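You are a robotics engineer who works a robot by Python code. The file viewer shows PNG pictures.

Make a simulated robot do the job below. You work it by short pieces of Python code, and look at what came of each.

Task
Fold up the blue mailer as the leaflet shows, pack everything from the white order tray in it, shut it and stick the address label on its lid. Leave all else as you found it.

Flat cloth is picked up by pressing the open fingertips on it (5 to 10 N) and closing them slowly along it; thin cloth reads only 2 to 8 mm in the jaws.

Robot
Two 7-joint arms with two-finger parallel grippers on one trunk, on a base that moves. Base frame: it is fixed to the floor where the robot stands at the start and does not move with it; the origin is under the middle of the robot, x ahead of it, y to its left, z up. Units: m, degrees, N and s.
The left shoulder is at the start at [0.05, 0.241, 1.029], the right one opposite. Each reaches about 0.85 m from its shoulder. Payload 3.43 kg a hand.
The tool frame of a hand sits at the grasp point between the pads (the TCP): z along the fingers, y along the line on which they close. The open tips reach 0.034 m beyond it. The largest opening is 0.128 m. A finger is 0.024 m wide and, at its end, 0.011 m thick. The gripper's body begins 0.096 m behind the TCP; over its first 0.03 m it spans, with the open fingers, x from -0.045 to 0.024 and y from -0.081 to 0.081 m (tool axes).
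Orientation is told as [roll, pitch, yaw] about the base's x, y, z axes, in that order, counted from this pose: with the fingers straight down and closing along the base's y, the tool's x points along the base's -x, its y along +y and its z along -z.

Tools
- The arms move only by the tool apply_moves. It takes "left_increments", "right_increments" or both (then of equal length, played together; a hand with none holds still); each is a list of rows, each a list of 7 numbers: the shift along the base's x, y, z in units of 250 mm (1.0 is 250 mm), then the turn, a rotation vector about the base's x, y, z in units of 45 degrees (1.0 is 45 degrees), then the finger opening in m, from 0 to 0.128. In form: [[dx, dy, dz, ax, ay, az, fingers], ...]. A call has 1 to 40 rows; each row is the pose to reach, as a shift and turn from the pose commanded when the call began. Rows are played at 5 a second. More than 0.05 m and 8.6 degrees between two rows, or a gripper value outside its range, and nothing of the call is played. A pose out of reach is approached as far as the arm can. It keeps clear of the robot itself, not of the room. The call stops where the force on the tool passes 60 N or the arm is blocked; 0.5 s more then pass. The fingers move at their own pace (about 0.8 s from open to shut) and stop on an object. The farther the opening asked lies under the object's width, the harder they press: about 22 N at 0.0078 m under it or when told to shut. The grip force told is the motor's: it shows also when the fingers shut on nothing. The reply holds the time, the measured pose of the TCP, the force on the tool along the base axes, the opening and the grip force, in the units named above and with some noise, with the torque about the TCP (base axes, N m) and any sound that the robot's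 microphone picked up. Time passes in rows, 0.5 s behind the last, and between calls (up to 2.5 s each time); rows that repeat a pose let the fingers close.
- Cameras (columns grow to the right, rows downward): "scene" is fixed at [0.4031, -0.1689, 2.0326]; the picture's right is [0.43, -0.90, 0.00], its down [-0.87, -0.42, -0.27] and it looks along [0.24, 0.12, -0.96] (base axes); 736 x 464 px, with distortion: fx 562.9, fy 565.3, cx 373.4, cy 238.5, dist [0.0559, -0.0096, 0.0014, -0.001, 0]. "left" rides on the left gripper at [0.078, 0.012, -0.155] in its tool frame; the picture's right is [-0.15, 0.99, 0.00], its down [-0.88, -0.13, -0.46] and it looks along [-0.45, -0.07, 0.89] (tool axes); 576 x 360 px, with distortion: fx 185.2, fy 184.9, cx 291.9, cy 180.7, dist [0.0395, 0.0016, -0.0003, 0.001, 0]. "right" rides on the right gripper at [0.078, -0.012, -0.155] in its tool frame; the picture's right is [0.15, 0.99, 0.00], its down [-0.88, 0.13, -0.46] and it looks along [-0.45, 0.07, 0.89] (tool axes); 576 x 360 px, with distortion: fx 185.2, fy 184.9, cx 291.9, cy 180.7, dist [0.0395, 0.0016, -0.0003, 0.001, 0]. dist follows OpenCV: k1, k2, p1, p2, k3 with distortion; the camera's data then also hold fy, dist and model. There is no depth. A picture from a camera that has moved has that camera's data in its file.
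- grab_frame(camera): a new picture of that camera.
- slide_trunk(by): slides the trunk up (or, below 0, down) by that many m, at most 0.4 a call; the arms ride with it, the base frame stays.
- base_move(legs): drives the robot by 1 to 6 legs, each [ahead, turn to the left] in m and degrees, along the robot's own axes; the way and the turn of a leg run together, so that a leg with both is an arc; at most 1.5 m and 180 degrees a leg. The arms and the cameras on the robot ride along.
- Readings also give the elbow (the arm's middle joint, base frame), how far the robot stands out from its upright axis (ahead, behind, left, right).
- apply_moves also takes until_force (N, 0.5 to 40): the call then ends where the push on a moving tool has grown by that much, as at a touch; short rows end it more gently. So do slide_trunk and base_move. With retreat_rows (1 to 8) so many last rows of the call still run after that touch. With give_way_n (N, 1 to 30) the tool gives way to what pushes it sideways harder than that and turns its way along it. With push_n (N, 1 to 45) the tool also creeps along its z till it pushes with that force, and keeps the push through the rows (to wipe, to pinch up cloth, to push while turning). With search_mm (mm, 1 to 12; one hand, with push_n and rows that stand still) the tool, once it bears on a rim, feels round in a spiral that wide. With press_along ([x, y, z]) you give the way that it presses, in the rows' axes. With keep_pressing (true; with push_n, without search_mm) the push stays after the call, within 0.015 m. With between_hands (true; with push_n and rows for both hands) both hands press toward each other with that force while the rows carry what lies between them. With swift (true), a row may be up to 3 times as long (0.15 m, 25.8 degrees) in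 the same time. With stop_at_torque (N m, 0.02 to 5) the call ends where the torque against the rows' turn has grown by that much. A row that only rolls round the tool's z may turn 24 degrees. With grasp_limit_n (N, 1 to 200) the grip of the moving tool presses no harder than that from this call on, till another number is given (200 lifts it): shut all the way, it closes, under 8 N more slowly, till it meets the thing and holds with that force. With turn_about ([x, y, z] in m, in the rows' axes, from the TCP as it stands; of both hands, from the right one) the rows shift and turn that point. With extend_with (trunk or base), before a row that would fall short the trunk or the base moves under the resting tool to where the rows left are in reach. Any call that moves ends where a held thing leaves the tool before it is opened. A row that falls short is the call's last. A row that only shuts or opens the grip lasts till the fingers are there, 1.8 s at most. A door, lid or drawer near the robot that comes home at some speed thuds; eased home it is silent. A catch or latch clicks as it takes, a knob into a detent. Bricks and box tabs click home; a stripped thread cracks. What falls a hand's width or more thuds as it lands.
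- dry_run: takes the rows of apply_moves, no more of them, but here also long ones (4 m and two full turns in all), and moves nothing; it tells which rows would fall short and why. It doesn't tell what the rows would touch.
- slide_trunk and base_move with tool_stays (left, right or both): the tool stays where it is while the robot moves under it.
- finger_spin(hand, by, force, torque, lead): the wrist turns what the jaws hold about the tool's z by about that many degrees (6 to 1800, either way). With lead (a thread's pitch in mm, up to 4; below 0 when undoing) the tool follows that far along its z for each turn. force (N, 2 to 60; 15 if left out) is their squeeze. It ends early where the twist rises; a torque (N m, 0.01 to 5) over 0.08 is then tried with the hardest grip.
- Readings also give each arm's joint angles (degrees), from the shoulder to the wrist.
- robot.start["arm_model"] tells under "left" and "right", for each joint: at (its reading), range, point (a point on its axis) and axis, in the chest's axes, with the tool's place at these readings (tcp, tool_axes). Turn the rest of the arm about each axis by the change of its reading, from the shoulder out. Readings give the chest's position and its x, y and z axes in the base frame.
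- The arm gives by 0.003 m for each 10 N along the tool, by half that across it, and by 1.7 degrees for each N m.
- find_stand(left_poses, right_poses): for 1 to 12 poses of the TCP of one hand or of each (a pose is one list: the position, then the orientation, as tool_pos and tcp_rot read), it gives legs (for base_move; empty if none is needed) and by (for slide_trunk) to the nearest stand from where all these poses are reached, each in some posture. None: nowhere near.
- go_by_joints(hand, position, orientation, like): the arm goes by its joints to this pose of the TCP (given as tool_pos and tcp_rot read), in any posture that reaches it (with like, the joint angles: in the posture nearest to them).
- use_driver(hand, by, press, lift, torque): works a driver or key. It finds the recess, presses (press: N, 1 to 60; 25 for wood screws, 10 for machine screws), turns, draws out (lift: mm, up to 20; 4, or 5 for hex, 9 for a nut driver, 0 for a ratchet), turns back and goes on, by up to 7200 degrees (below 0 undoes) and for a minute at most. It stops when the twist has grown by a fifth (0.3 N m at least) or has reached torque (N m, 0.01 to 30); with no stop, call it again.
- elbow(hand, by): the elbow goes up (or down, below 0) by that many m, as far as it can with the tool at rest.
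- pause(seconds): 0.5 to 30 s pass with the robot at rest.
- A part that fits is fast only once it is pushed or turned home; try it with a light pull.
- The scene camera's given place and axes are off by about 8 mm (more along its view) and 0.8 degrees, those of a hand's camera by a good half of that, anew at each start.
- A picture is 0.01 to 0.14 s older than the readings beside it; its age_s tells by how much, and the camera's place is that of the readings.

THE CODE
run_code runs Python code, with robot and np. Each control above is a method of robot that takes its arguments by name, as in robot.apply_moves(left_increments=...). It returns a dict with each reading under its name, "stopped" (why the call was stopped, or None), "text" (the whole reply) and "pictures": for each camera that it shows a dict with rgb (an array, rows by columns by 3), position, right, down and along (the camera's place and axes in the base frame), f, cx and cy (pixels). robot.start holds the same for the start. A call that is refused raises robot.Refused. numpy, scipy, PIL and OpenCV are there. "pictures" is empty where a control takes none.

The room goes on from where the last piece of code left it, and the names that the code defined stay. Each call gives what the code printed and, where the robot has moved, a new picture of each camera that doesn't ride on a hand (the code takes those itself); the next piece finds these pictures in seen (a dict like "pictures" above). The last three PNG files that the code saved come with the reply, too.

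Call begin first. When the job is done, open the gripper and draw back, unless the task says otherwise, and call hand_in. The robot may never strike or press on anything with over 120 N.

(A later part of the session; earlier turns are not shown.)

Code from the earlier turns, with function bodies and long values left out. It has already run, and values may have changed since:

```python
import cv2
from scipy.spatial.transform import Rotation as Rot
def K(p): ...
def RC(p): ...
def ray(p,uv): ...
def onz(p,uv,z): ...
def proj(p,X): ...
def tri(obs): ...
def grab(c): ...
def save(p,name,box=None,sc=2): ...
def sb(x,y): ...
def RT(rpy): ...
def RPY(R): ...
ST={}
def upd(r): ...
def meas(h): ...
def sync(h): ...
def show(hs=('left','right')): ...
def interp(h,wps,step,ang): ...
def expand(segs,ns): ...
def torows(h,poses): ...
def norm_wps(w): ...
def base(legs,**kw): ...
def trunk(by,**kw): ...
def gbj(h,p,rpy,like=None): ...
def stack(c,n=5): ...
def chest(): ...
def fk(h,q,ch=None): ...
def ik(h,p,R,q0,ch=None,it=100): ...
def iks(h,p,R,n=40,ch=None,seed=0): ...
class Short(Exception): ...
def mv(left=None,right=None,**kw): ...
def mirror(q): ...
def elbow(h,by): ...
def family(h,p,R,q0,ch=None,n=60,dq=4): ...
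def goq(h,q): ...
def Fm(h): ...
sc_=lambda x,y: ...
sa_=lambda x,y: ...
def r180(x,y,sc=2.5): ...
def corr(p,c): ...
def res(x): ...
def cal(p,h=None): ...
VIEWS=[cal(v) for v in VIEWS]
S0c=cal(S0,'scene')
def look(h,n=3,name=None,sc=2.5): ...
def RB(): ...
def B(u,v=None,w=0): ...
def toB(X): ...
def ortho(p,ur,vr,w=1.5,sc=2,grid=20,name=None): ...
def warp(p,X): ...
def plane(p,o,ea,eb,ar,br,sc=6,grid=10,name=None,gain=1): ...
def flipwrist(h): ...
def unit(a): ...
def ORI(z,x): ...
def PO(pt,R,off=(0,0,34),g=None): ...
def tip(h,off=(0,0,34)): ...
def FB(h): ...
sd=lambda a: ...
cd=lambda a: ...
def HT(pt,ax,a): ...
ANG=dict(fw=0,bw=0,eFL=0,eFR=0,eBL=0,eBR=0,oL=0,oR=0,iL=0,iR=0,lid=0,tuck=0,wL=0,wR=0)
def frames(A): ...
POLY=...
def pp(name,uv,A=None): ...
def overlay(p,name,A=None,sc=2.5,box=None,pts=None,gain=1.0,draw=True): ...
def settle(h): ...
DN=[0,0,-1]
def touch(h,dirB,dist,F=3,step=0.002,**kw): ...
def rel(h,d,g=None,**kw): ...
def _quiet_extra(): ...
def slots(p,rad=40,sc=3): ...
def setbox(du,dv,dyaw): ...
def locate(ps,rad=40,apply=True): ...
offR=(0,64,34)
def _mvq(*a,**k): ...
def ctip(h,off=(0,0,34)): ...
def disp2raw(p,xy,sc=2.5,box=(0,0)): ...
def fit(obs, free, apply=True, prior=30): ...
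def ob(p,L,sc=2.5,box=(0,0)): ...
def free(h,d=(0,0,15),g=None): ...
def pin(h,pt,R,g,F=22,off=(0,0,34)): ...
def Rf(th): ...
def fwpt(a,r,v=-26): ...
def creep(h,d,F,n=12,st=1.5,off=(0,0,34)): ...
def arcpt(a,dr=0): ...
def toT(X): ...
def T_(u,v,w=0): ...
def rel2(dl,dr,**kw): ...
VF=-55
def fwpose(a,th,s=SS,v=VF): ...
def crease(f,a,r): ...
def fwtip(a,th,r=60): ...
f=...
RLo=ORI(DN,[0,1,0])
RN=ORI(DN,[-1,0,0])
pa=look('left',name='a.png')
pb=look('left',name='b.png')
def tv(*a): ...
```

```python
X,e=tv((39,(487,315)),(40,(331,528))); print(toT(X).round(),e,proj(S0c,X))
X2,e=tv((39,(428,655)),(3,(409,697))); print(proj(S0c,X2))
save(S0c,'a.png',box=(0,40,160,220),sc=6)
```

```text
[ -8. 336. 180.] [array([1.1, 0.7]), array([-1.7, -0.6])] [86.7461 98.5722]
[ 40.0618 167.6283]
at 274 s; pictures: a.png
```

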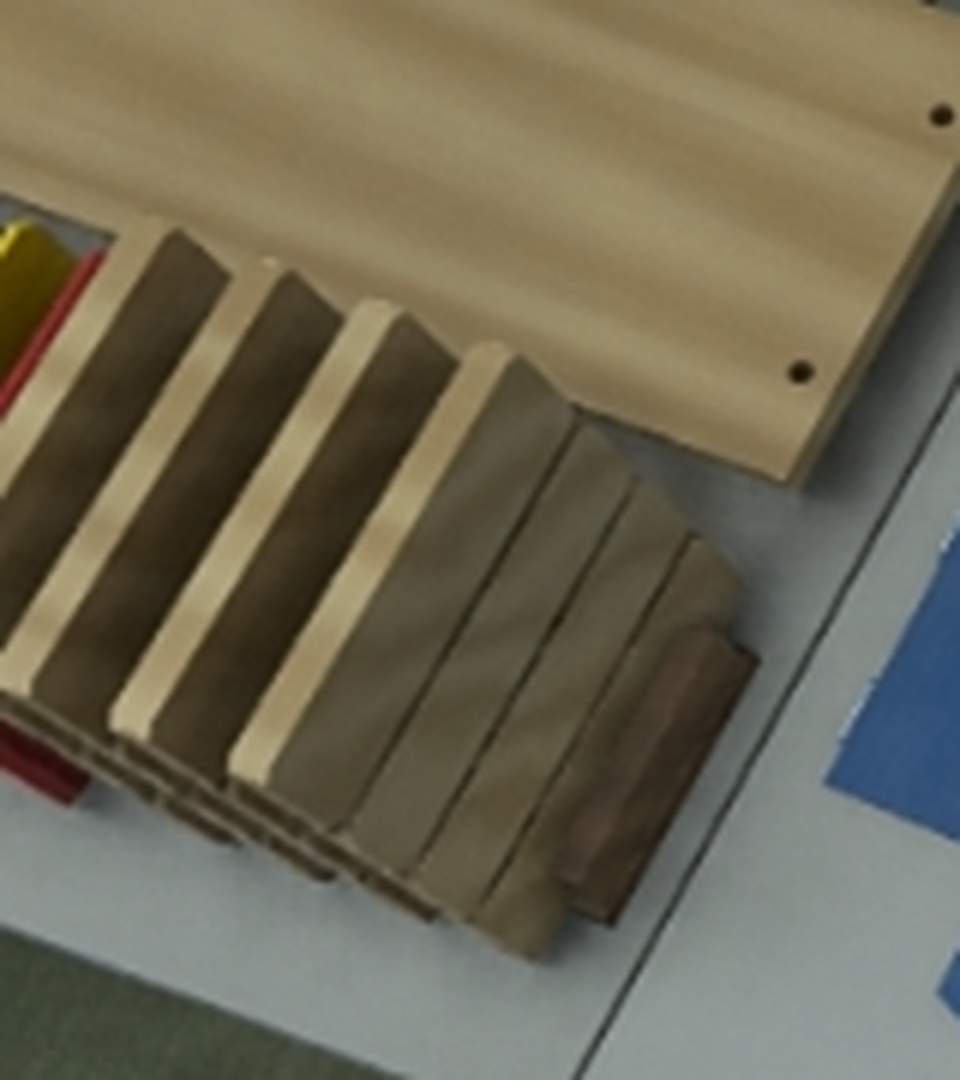

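```python
ENV={'stack':([-185,325,0],[0,900,195]),'brown':([-160,312,0],[-30,340,35]),'board':([50,318,0],[230,900,40]),'panel':([230,325,0],[380,900,330]),
'wall':([382,-1500,0],[500,1500,1500]),'leaflet':([168,-785,0],[382,-330,275]),'tray':([-175,-640,0],[107,-308,32]),'printer':([-70,-800,0],[70,-660,80]),'table':([-235,-1500,-30],[382,1500,0])}
def hboxes(g):
    g=g*500
    return {'f+':([-12,g,-12],[12,g+11,34]),'f-':([-12,-g-11,-12],[12,-g,34]),'F+':([-12,g,-96],[12,g+17,-12]),'F-':([-12,-g-17,-96],[12,-g,-12]),
    'body':([-45,-max(70,g+17),-170],[35,max(70,g+17),-96]),'wrist':([-45,-45,-290],[45,45,-170]),'cam':([35,-35,-195],[110,35,-135])}
def sdbox(P,lo,hi):
    lo,hi=np.array(lo,float),np.array(hi,float); q=np.abs(P-(lo+hi)/2)-(hi-lo)/2
    return np.linalg.norm(np.maximum(q,0),axis=1)+np.minimum(q.max(1),0)
def boxpts(lo,hi,d=15):
    ax=[np.linspace(a,b,max(2,int((b-a)/d)+2)) for a,b in zip(lo,hi)]
    return np.stack(np.meshgrid(*ax,indexing='ij'),-1).reshape(-1,3)
PPTS={}
for k,poly in POLY.items():
    c=np.array(poly,np.float32); pts=[]
    for a,b in zip(c,np.roll(c,-1,0)): pts+=list(a+(b-a)*np.linspace(0,1,int(np.linalg.norm(b-a)/3)+2)[:,None])
    for u in np.arange(c[:,0].min(),c[:,0].max(),5):
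        for v in np.arange(c[:,1].min(),c[:,1].max(),5):
            if cv2.pointPolygonTest(c,(float(u),float(v)),False)>0: pts.append((u,v))
    PPTS[k]=np.array(pts,float)
def clear(pose,g=None,A=None,lim=12,limE=25,skip=('table',),tag=''):
    p,R=pose[0],pose[1]; g=pose[2] if g is None else g; out={}
    HB=hboxes(g)
    for hn,(lo,hi) in HB.items():
        P=toT(p+boxpts(lo,hi)@R.T/1000)
        for en,(a,b) in ENV.items():
            d=sdbox(P,a,b).min()
            if d<(limE if en!='table' else (0 if hn[0]=='f' else 6)): out[hn+'/'+en]=round(d)
    for k in POLY:
        Q=(B(pp(k,PPTS[k],A))-p)@R*1000
        for hn,(lo,hi) in HB.items():
            d=sdbox(Q,lo,hi).min()
            if d<lim: out[hn+'/'+k]=round(d)
    if out or tag: print(tag,out)
    return out
def armclear(h,q=None):
    p,R,P,A=fk(h,ST[h+'_joint angles'] if q is None else q); seg=np.vstack([P[3]+(P[5]-P[3])*np.linspace(0,1,10)[:,None],P[1]+(P[3]-P[1])*np.linspace(0,1,10)[:,None]])
    return {en:round(sdbox(toT(seg),a,b).min()-55) for en,(a,b) in ENV.items() if sdbox(toT(seg),a,b).min()<110}
RLo=ORI(DN,[0,1,0])
mv(left=[PO([0,100,190],RN),PO([-20,70,150],RLo)],quiet=True)
base([[0.10,0]])
UW=238; offW=(0,-64,34)
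def Rw(th,a=0):
    Ra=Rot.from_rotvec([0,-np.radians(a),0]).as_matrix()
    return ORI(Ra@[0,sd(th),-cd(th)],Ra@[-1,0,0])
def bwpt(a,rho,v,n=0): return np.array([80+rho*cd(a)-n*sd(a),v,1+rho*sd(a)+n*cd(a)])
pa=[PO([UW,-185,60],Rw(2),offW,0.128),PO([UW,-180,0],Rw(2),offW,0.128),PO([UW,-172,20],Rw(30),offW,0.128),PO([UW,-170,35],Rw(70),offW,0.128),PO(bwpt(15,158,-100,-22),Rw(75,8),offW,0.128)]+[PO(bwpt(a,158,-100,-8),Rw(80,a*0.7),offW,0.128) for a in(30,50,70,90)]
mv(left=[PO([0,70,20],RLo)]*len(pa),right=pa,dry=True)
for x,a in zip(pa,(0,0,7,12,15,30,50,70,90)): clear(x,A=dict(ANG,bw=a),tag=a)
```

```text
None [0.2284, 0.2403, 4.6] [0.532, 0.28, 0.42, 0.512]
dry 34 right hand would fall short: row 21 (row 21: joint 4 at its end (1 is at the shoulder); short by 0.005 m and 3.0 degrees; another posture of the arm reaches the last pose; with extend_with the robot looks for a place from which the rows are in reach)
0 {'f-/table': 0, 'f+/lid': 4, 'f-/wR': 6}
7 {'f-/wR': -1}
12 {'body/leaflet': -11, 'wrist/leaflet': -14, 'f-/wR': -3}
15 {'body/tray': 24, 'wrist/leaflet': 2, 'f-/wR': 9, 'F-/wR': 1}
30 {'f-/lid': 4, 'f-/wR': -1, 'F-/wR': -6}
50 {'f-/lid': 3, 'f-/wR': -2, 'F-/wR': -6}
70 {'f-/lid': 2, 'f-/wR': -2, 'F-/wR': -6}
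90 {'f-/lid': 1, 'f-/wR': -2, 'F-/wR': -6}
at 279 s; pictures: scene
```

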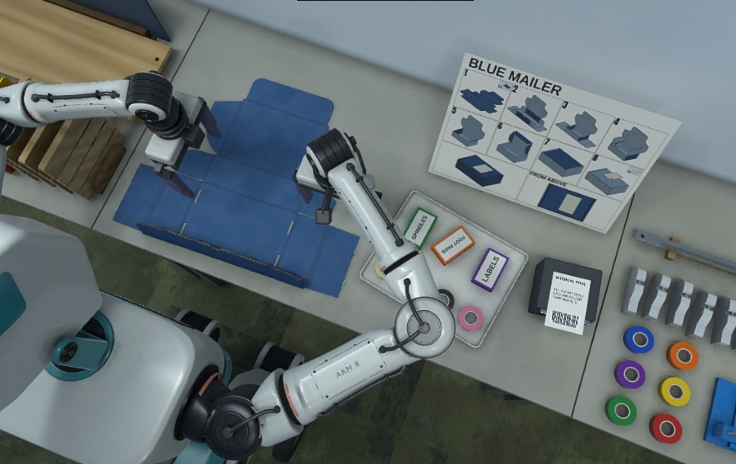

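```python
del ENV['leaflet']
for i in range(7): ENV['leaflet%d'%i]=([165+i*40*0.56,-785,i*40],[382,-330 if i==0 else -355,i*40+40])
v=VIEWS[17]; o=np.array([0.2175,0.2391,0]); hd=np.array([cd(4.8),sd(4.8),0])
plane(v,o,hd,np.array([0,0,-1.]),(-50,400),(-1100,-400),sc=1.5,grid=50,name='a.png',gain=1.5)
v=VIEWS[27]
plane(v,o,hd,np.array([0,0,-1.]),(-50,400),(-1100,-400),sc=1.5,grid=50,name='b.png',gain=1.5)
```

```text
at 279 s; pictures: a.png, b.png
```

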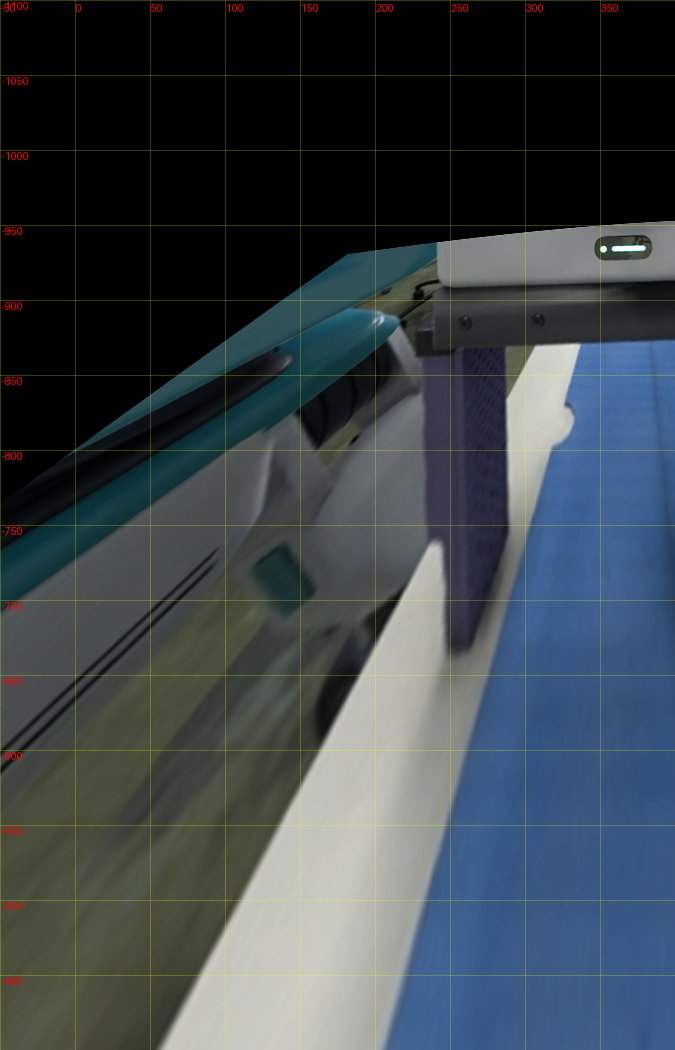

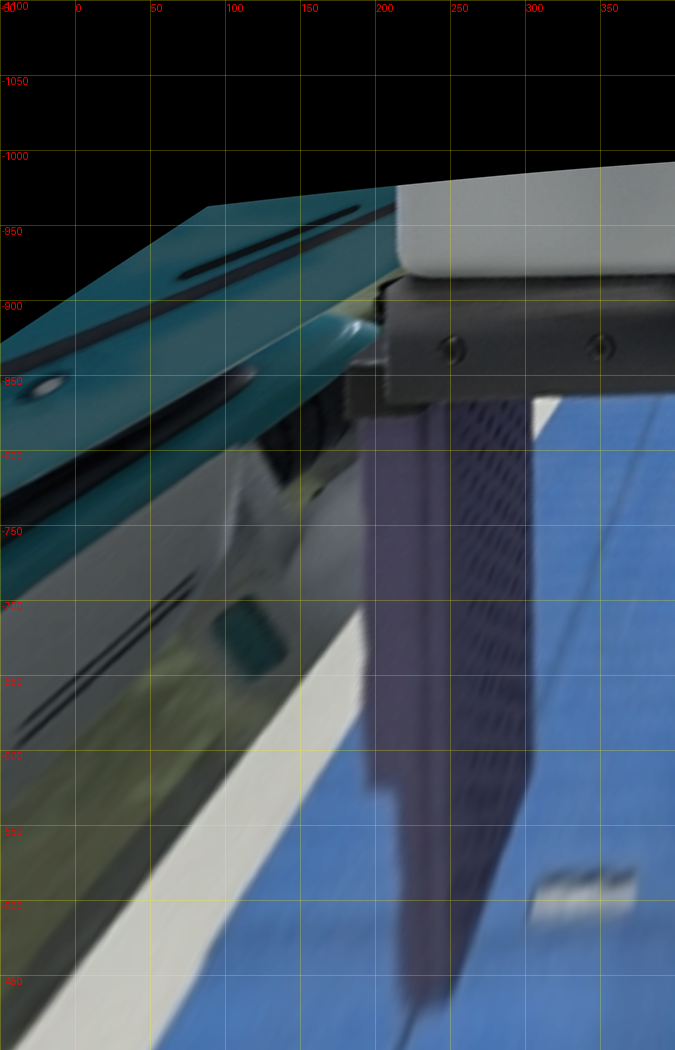

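```python
for a in ([(17,(303,215)),(27,(338,250)),(21,(307,250)),(19,(291,232))],[(17,(287,203)),(19,(270,210)),(21,(280,227)),(27,(322,240))]):
    X,e=tv(*a); d=X-o; print(d@hd,d@np.cross([0,0,1],hd),X[2],e)
X,e=tv((29,(222,90)),(27,(338,250))); d=X-o; print(d@hd,d@np.cross([0,0,1],hd),X[2],e)
print(toT([0.2284,0.2403,0.8]))
```

```text
0.11085215130992611 0.06807099570983809 0.8089283957995453 [array([ 4.2, -4.7]), array([-4.7, 14.8]), array([-0.2, -9.8]), array([ 3.4, -7.7])]
0.30864402002046587 -0.08219487917231504 0.9620490465927869 [array([50., 20.]), array([ 14.3, -32.5]), array([-17.8, -59. ]), array([-10.5,  29.7])]
0.12884036461830745 0.041496382751660836 0.8009070289695318 [array([12.1, -1.5]), array([-8.8,  2.4])]
[-494.2897  -14.5242    0.    ]
at 279 s; pictures: none, as the robot has not moved
```

```python
mv(left=[PO([-30,70,150],RLo)],quiet=True)
base([[0.05,0]])
UW=234
pa=[PO([UW,-185,60],Rw(2),offW,0.128),PO([UW,-180,0],Rw(2),offW,0.128),PO([UW,-172,20],Rw(30),offW,0.128),PO([UW,-170,35],Rw(70),offW,0.128),PO(bwpt(15,154,-100,-22),Rw(75,8),offW,0.128)]+[PO(bwpt(a,154,-100,-8),Rw(80,a*0.7),offW,0.128) for a in(30,50,70,90)]
mv(left=[PO([10,50,20],RLo)]*len(pa),right=pa,dry=True)
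mv(left=[PO([10,50,100],RLo)],right=pa[:1],hold=2,quiet=True); locate([look('left'),look('right')])
RLo=ORI(DN,[0,1,0]); mv(left=[PO([10,50,20],RLo)],quiet=True); settle('left')
pin('left',(10,50),RLo,0.128,F=25)
mv(right=[PO([UW,-182,8],Rw(2),offW)],quiet=True); settle('right')
touch('right',DN,12,quiet=True); print(tip('right',offW),tip('right',(0,64,34)))
p=look('right'); overlay(p,'a.png')
```

```text
None [0.2774, 0.2466, 4.5] [0.514, 0.28, 0.441, 0.512]
dry 33 every row is in reach
view 42 left
view 43 right
[([-42.0, 114.5], [0.8, -0.9]), ([42.0, 114.5], [0.1, -1.2]), ([42.0, -114.5], [-1.4, -1.0])]
box [0.6024 0.2861 0.8   ] 6.63 moved -0.5 -0.9 -0.44
!! off left 0.0058 1.4
!! off left 0.0051 1.5
STOPPED: stopped in row 4 (left hand): the force on the tool changed by as much as was asked; the commanded pose now lies on the row's line, as far along as the tool got
pin [ 9.8674 50.1205  2.4001] [ 2.0192  3.772  21.24  ]
STOPPED: stopped in row 6 (right hand): the force on the tool changed by as much as was asked; the commanded pose now lies on the row's line, as far along as the tool got
[ 235.5972 -182.2265    0.7065] [235.2179 -54.2902   4.7271]
view 44 right
at 296 s; pictures: scene, a.png
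```

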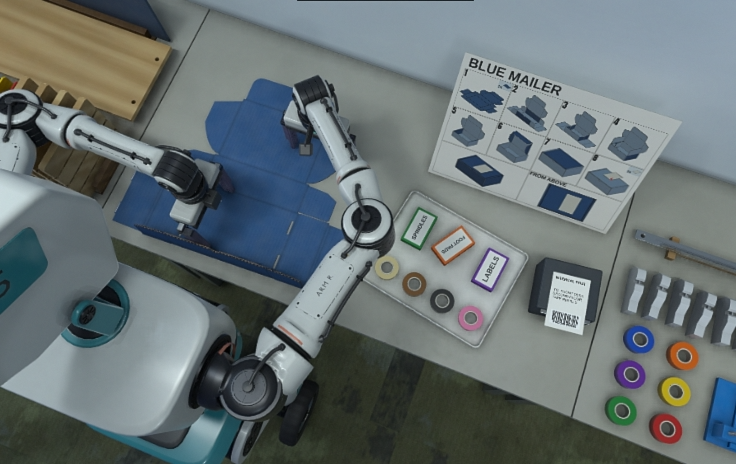

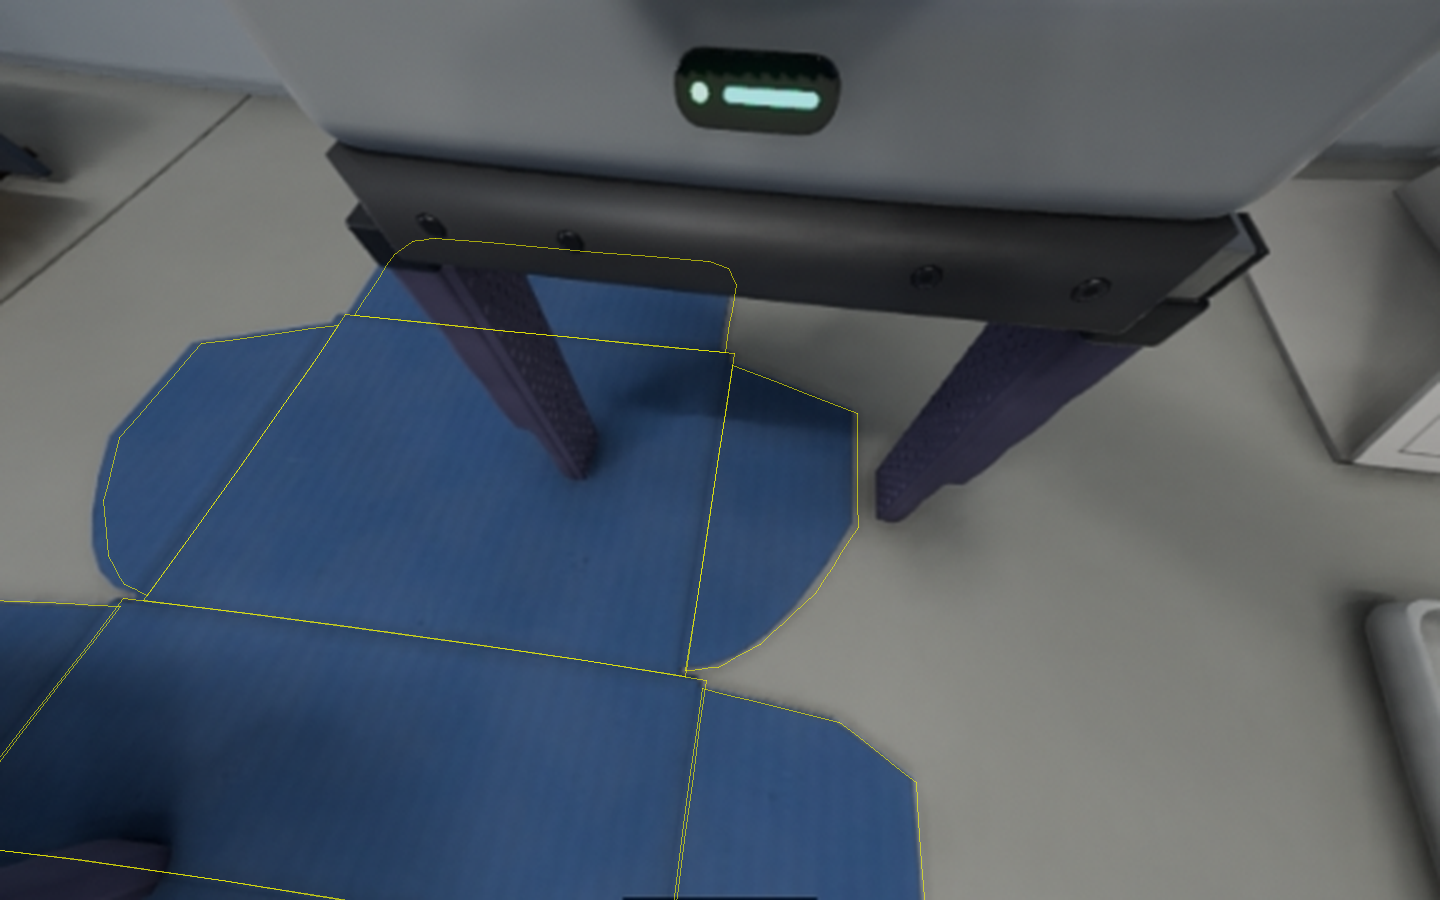

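```python
rel('right',[0,0,-1.0],hold=2,quiet=True)
creep('right',[0,1,0],3,n=14,off=offW)
c0=ctip('right',offW); PV=list(map(float,RB()@[0,1,0]))
mv(right=[PO(c0+[-dw*dw/2/154,0,dw],Rw(t),offW) for dw,t in[(3,3),(6,6),(9,10),(12,14),(16,19),(20,24)]],step=0.01,ang=6,hold=2,push_n=3.5,press_along=PV,quiet=True)
print(tip('right',offW),FB('right'))
p=look('right'); overlay(p,'a.png',dict(ANG,bw=7))
```

```text
creep 7 [ 233.9235 -172.2805    0.0364] [-0.2475 -3.6861  1.02  ]
[ 232.2162 -160.6142   20.5087] [-0.045   0.4784  0.18  ]
view 45 right
at 305 s; pictures: scene, a.png
```

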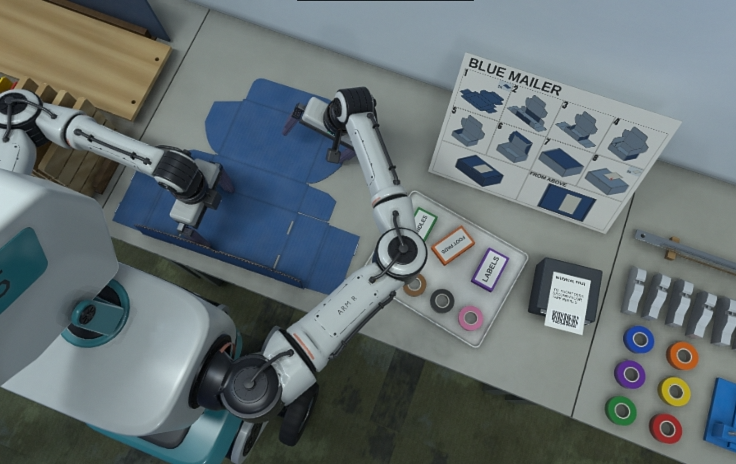

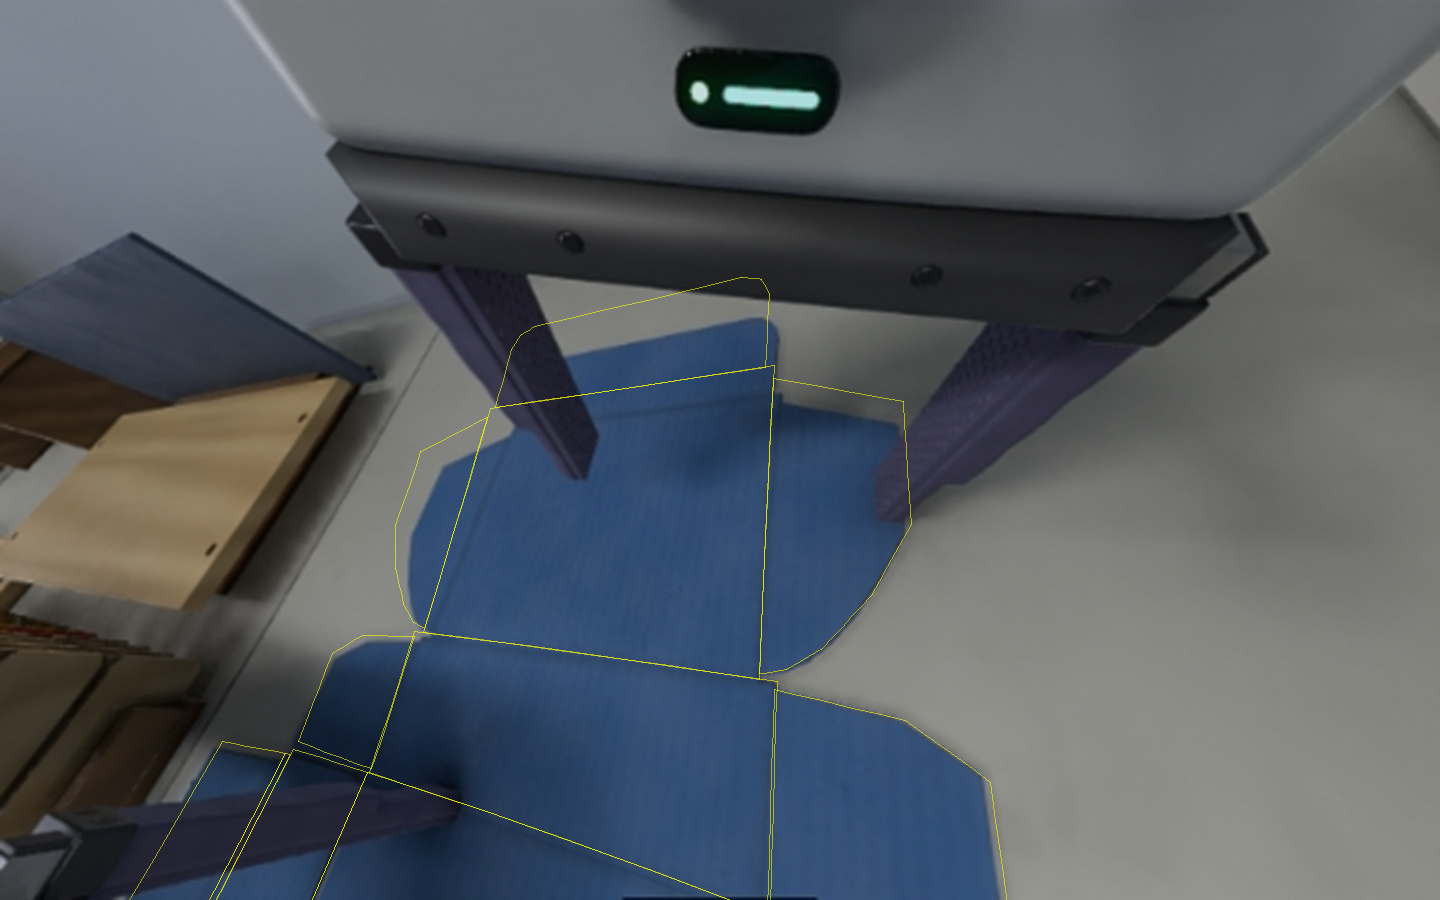

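```python
def edge(h,pt,R,off,dirB,F=4,n=14):
    mv(**{h:[PO([pt[0],pt[1],25],R,off),PO([pt[0],pt[1],7],R,off)]},quiet=True); settle(h)
    touch(h,DN,12,quiet=True); rel(h,[0,0,-1.2],hold=2,quiet=True); print(tip(h,off),FB(h))
    return creep(h,dirB,F,n=n,off=off)
edge('right',(UW,-178),Rw(2),offW,[0,1,0],F=4.5)
for i in range(10):
    f=FB('right'); dv=np.clip((5+f[1])*0.3,-0.5,1.2)
    rel('right',[0,dv,2.5],hold=2,quiet=True); f=FB('right'); print(i,tip('right',offW),f)
    if f[1]>-1: break
p=look('right'); overlay(p,'a.png',dict(ANG,bw=7))
```

```text
STOPPED: stopped in row 5 (right hand): the force on the tool changed by as much as was asked; the commanded pose now lies on the row's line, as far along as the tool got
[ 231.0736 -178.0715    1.1163] [ 0.9711 -0.1331  2.35  ]
creep 5 [ 231.8328 -171.5169   -0.8328] [ 0.8368 -5.0102  3.2   ]
0 [ 231.4508 -171.4692    0.3465] [-0.1574 -5.5087 -0.38  ]
1 [ 232.6228 -170.9522    2.2263] [ 0.9711 -4.462  -0.55  ]
2 [ 232.7161 -170.1321    5.1363] [ 0.7636 -4.8607 -0.2   ]
3 [ 232.2    -169.2676    7.3065] [ 0.9309 -4.1151 -0.78  ]
4 [ 231.4053 -169.1752    9.9065] [ 0.5539 -3.5477 -0.37  ]
5 [ 231.2529 -168.7548   12.4065] [ 0.7447 -4.2444 -0.95  ]
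6 [ 230.0178 -168.0695   16.0871] [ 0.2571 -0.9058 -0.15  ]
view 46 right
at 320 s; pictures: scene, a.png
```

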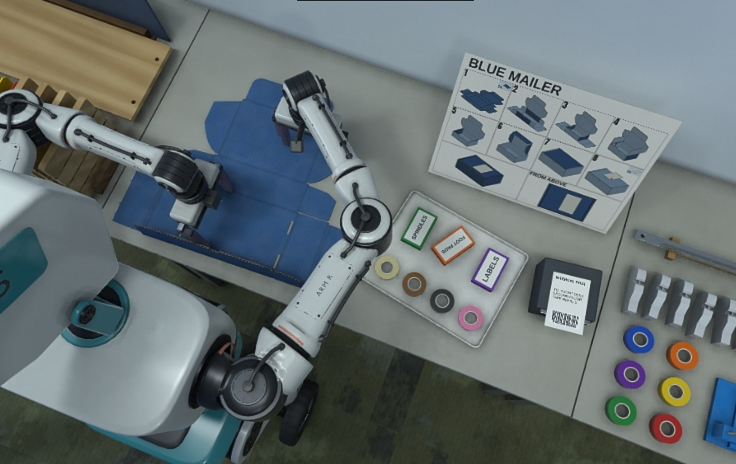

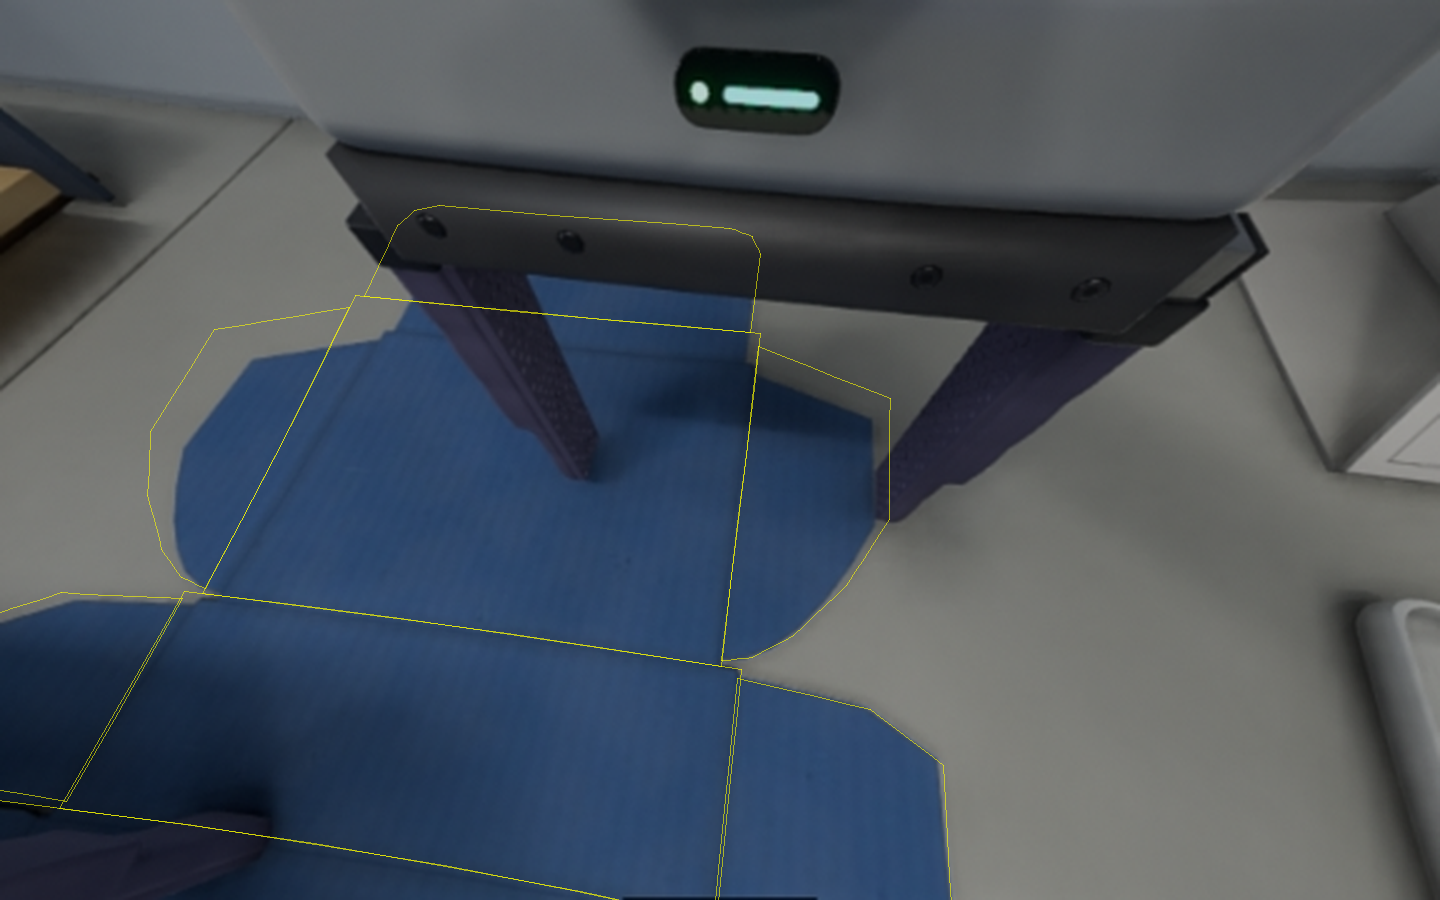

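```python
mv(right=[PO([UW,-200,40],Rw(5),offW)],quiet=True)
free('left',(0,0,40)); pl=look('left'); locate([pl,look('right')])
def Rg(a,xs=1): return ORI([cd(a),0,-sd(a)],[0,xs,0])
gl=[PO([0,40,100],ORI(DN,[0,1,0]),g=0.06),PO(fwpt(100,95,35),Rg(100),g=0.04),PO(fwpt(100,28,35),Rg(100),g=0.04),PO(fwpt(90,28,35)+[0,0,110],Rg(90),g=0.04)]
gr=[PO([UW,-205,30],Rw(40),offW),PO([UW-5,-205,22],Rw(78),offW),PO([UW-5,-205,22],Rw(78),offW),PO([UW-5,-95,17],Rw(80),offW)]
mv(left=gl,right=gr,dry=True)
for x in gr: clear(x,g=0.128,tag='r')
for x in gl: clear(x,tag='l')
```

```text
!! off left 0.0104 1.7
view 47 left
view 48 right
[([-42.0, 114.5], [0.2, -0.7]), ([42.0, 114.5], [-0.6, 0.3])]
box [0.6036 0.286  0.8   ] 7.31 moved 1.2 -0.2 0.67
dry 19 every row is in reach
r {}
r {'F-/tray': 6, 'body/tray': 0, 'body/leaflet0': -5, 'body/leaflet1': 14, 'wrist/leaflet1': 14}
r {'F-/tray': 6, 'body/tray': 0, 'body/leaflet0': -5, 'body/leaflet1': 14, 'wrist/leaflet1': 14}
r {'body/tray': 16, 'wrist/leaflet1': 16, 'f-/lid': 6, 'f-/wR': 7, 'F-/wR': 7}
l {}
l {}
l {}
l {}
at 323 s; pictures: scene
```

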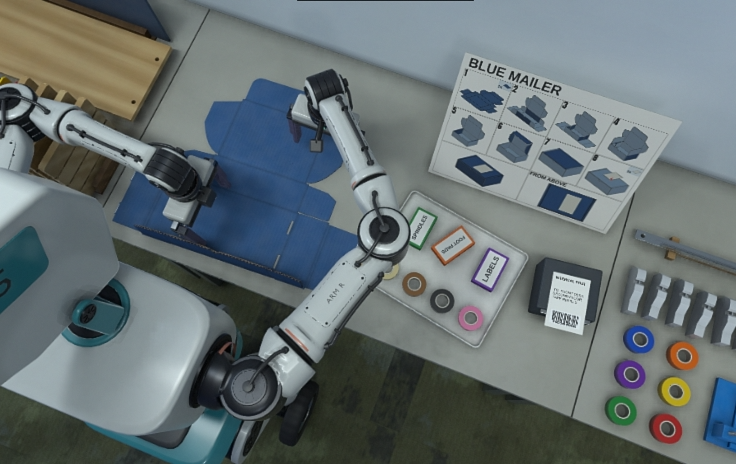

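```python
mv(left=[PO([0,40,100],ORI(DN,[0,1,0]),g=0.05),PO(fwpt(100,95,35),Rg(100),g=0.04)],right=[PO([UW-5,-205,50],Rw(30),offW),PO([UW-8,-205,35],Rw(58),offW)],hold=2,quiet=True)
settle('left'); pl=look('left'); overlay(pl,'a.png')
mv(left=[PO(fwpt(100,30,35),Rg(100),g=0.04)],step=0.015,quiet=True)
mv(left=[(None,None,0.0)],hold=5)
```

```text
view 49 left
L p [0.5303 0.3126 0.8651] rpy [-10.5, -0.1, -82.8] F [0.4, -0.1, 0.6] T [-0.02, -0.04, 0.02] w 0.0027 gf 21.9 J [76, 24, -86, 124, 88, -93, 13]
at 332 s; pictures: scene, a.png
```

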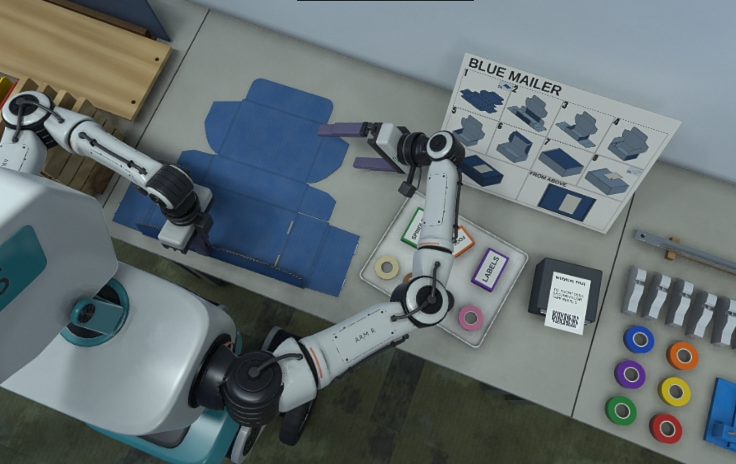

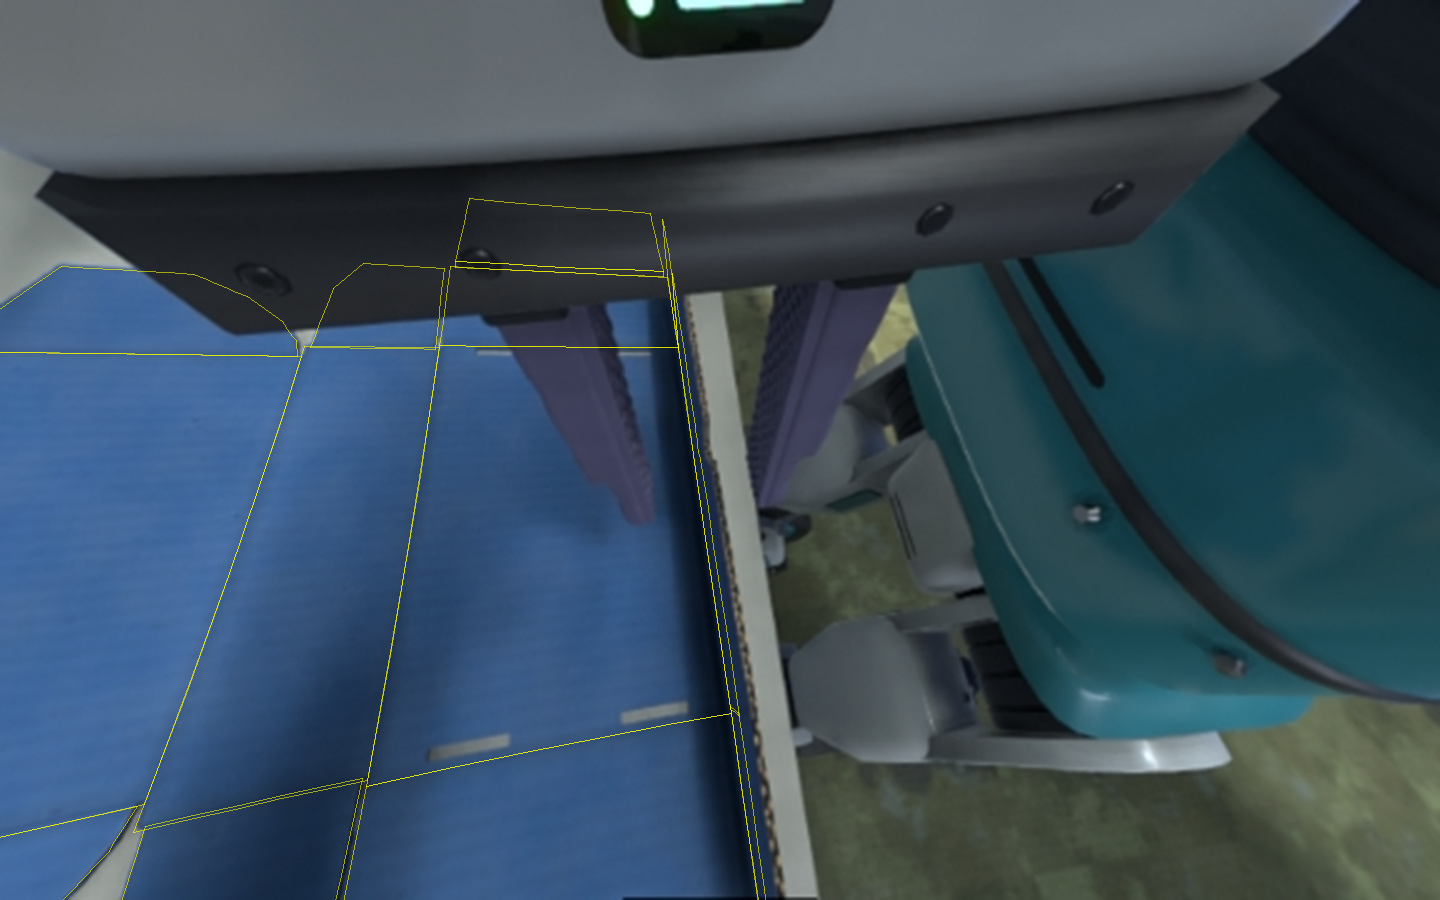

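```python
mv(left=[PO(fwpt(92,30,35)+[10,0,50],Rg(92)),PO(fwpt(85,30,35)+[15,0,110],Rg(85))],step=0.008,hold=3); print(FB('left'))
pr=look('right',name='a.png')
```

```text
L p [0.5304 0.312  0.9746] rpy [4.7, -0.1, -82.8] F [-0.1, 0.0, -0.9] T [0.04, 0.07, 0.02] w 0.0027 gf 22.2 J [95, 19, -79, 133, 98, -98, 27]
[-0.0547 -0.0333 -0.57  ]
view 50 right
at 335 s; pictures: scene, a.png
```

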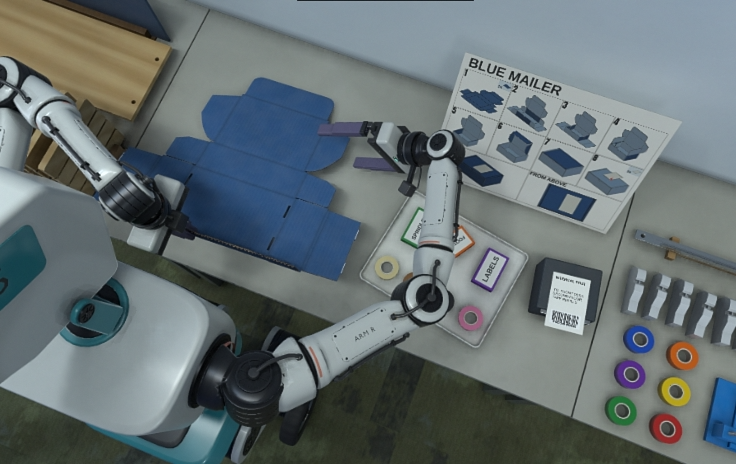

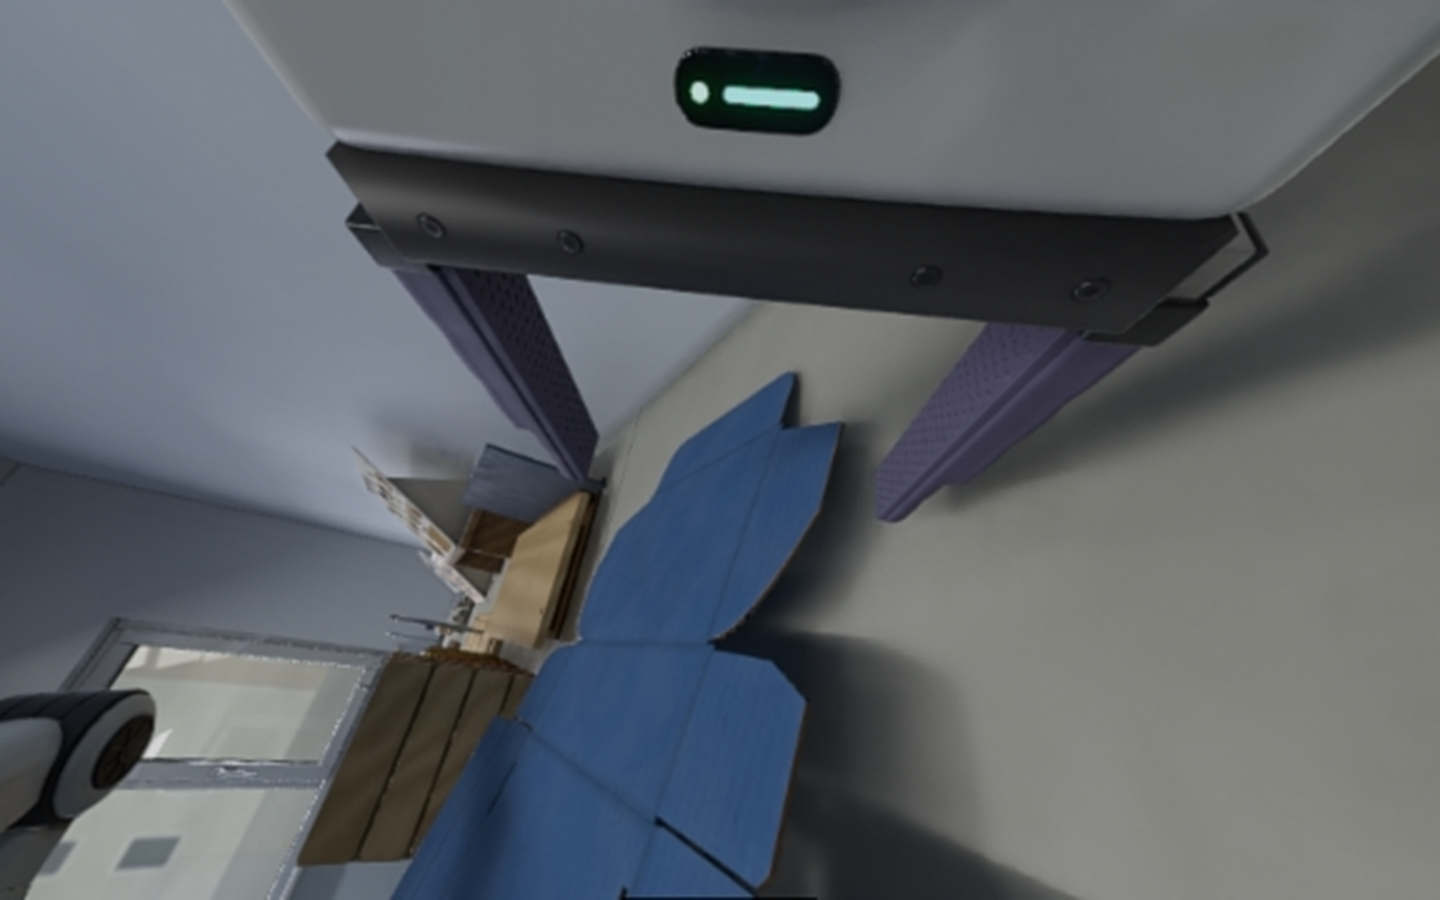

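```python
ps=look('scene'); save(ps,'a.png',box=(260,100,400,240),sc=8)
for nm,xy,vv in(('wing1',(844,422),-174),('wing2',(818,515),-174),('ear',(806,703),-192),('lidh',(712,644),-110),('tuckh',(782,429),-110)):
    d=ray(pr,disp2raw(pr,xy))[0]; o_=toB(pr['position']); dB=d@RB(); X=o_+dB*(vv-o_[1])/dB[1]; print(nm,X,proj(ps,B(X)))
```

```text
view 51 scene
wing1 [ 281.646  -174.       23.4083] [349.6618 138.1076]
wing2 [ 221.445  -174.       39.6922] [340.5311 157.967 ]
ear [ 140.8215 -192.       58.6897] [335.3429 188.9839]
lidh [ 160.1661 -110.       50.6026] [304.1999 171.4831]
tuckh [ 305.6124 -110.       17.1068] [327.6746 122.4333]
at 335 s; pictures: a.png
```

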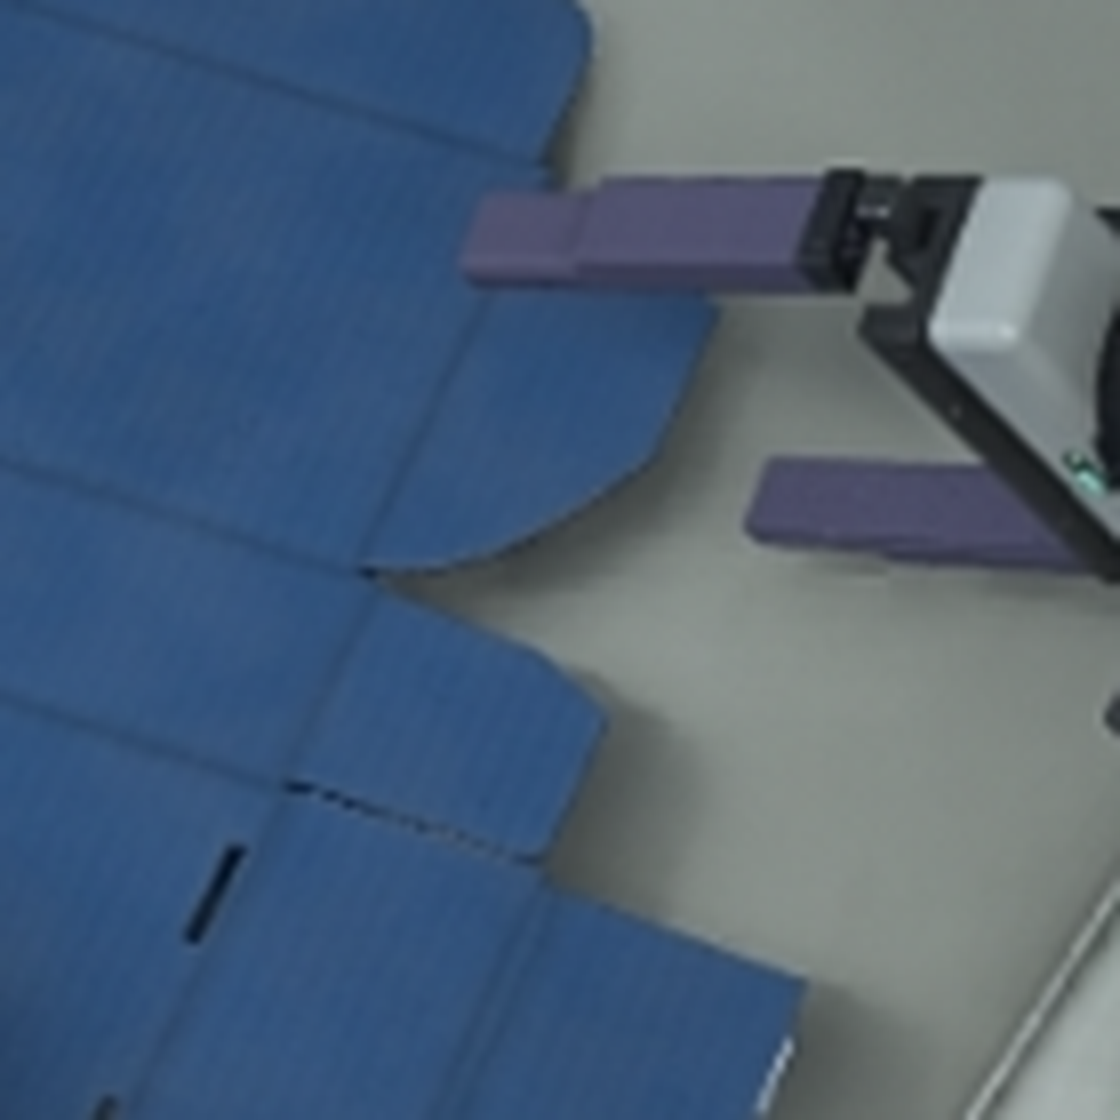

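```python
UW=222
ins=[PO([UW,-192,16],Rw(60),offW),PO([UW,-150,16],Rw(66),offW),PO([UW,-98,17],Rw(75),offW)]
for x in ins: clear(x,g=0.128,lim=-99,tag='r')
mv(right=ins,step=0.01,hold=3); print(FB('right'))
look('right',name='a.png')
mv(left=[PO(fwpt(92,30,35)+[10,0,50],Rg(92)),PO(fwpt(98,30,35)+[3,0,1],Rg(98))],step=0.008,hold=3); print(FB('left'),FB('right'))
look('right',name='b.png')
```

```text
r {}
r {}
r {}
R p [0.8384 0.202  0.8844] rpy [75.2, -0.3, 7.4] F [-1.0, 0.1, 0.4] T [-0.01, -0.01, 0.02] w 0.1273 gf 0.0 J [55, 31, -58, 55, 136, -74, -4]
[0.0865 0.2813 0.37  ]
view 52 right
L p [0.5325 0.3132 0.8663] rpy [-8.2, -0.3, -82.7] F [0.2, 0.8, -0.5] T [-0.11, -0.05, 0.07] w 0.0027 gf 22.0 J [80, 24, -90, 126, 88, -90, 15]
[ 0.2513  0.2299 -0.37  ] [-0.3548 -0.015  -0.89  ]
view 53 right
at 342 s; pictures: scene, a.png, b.png
```

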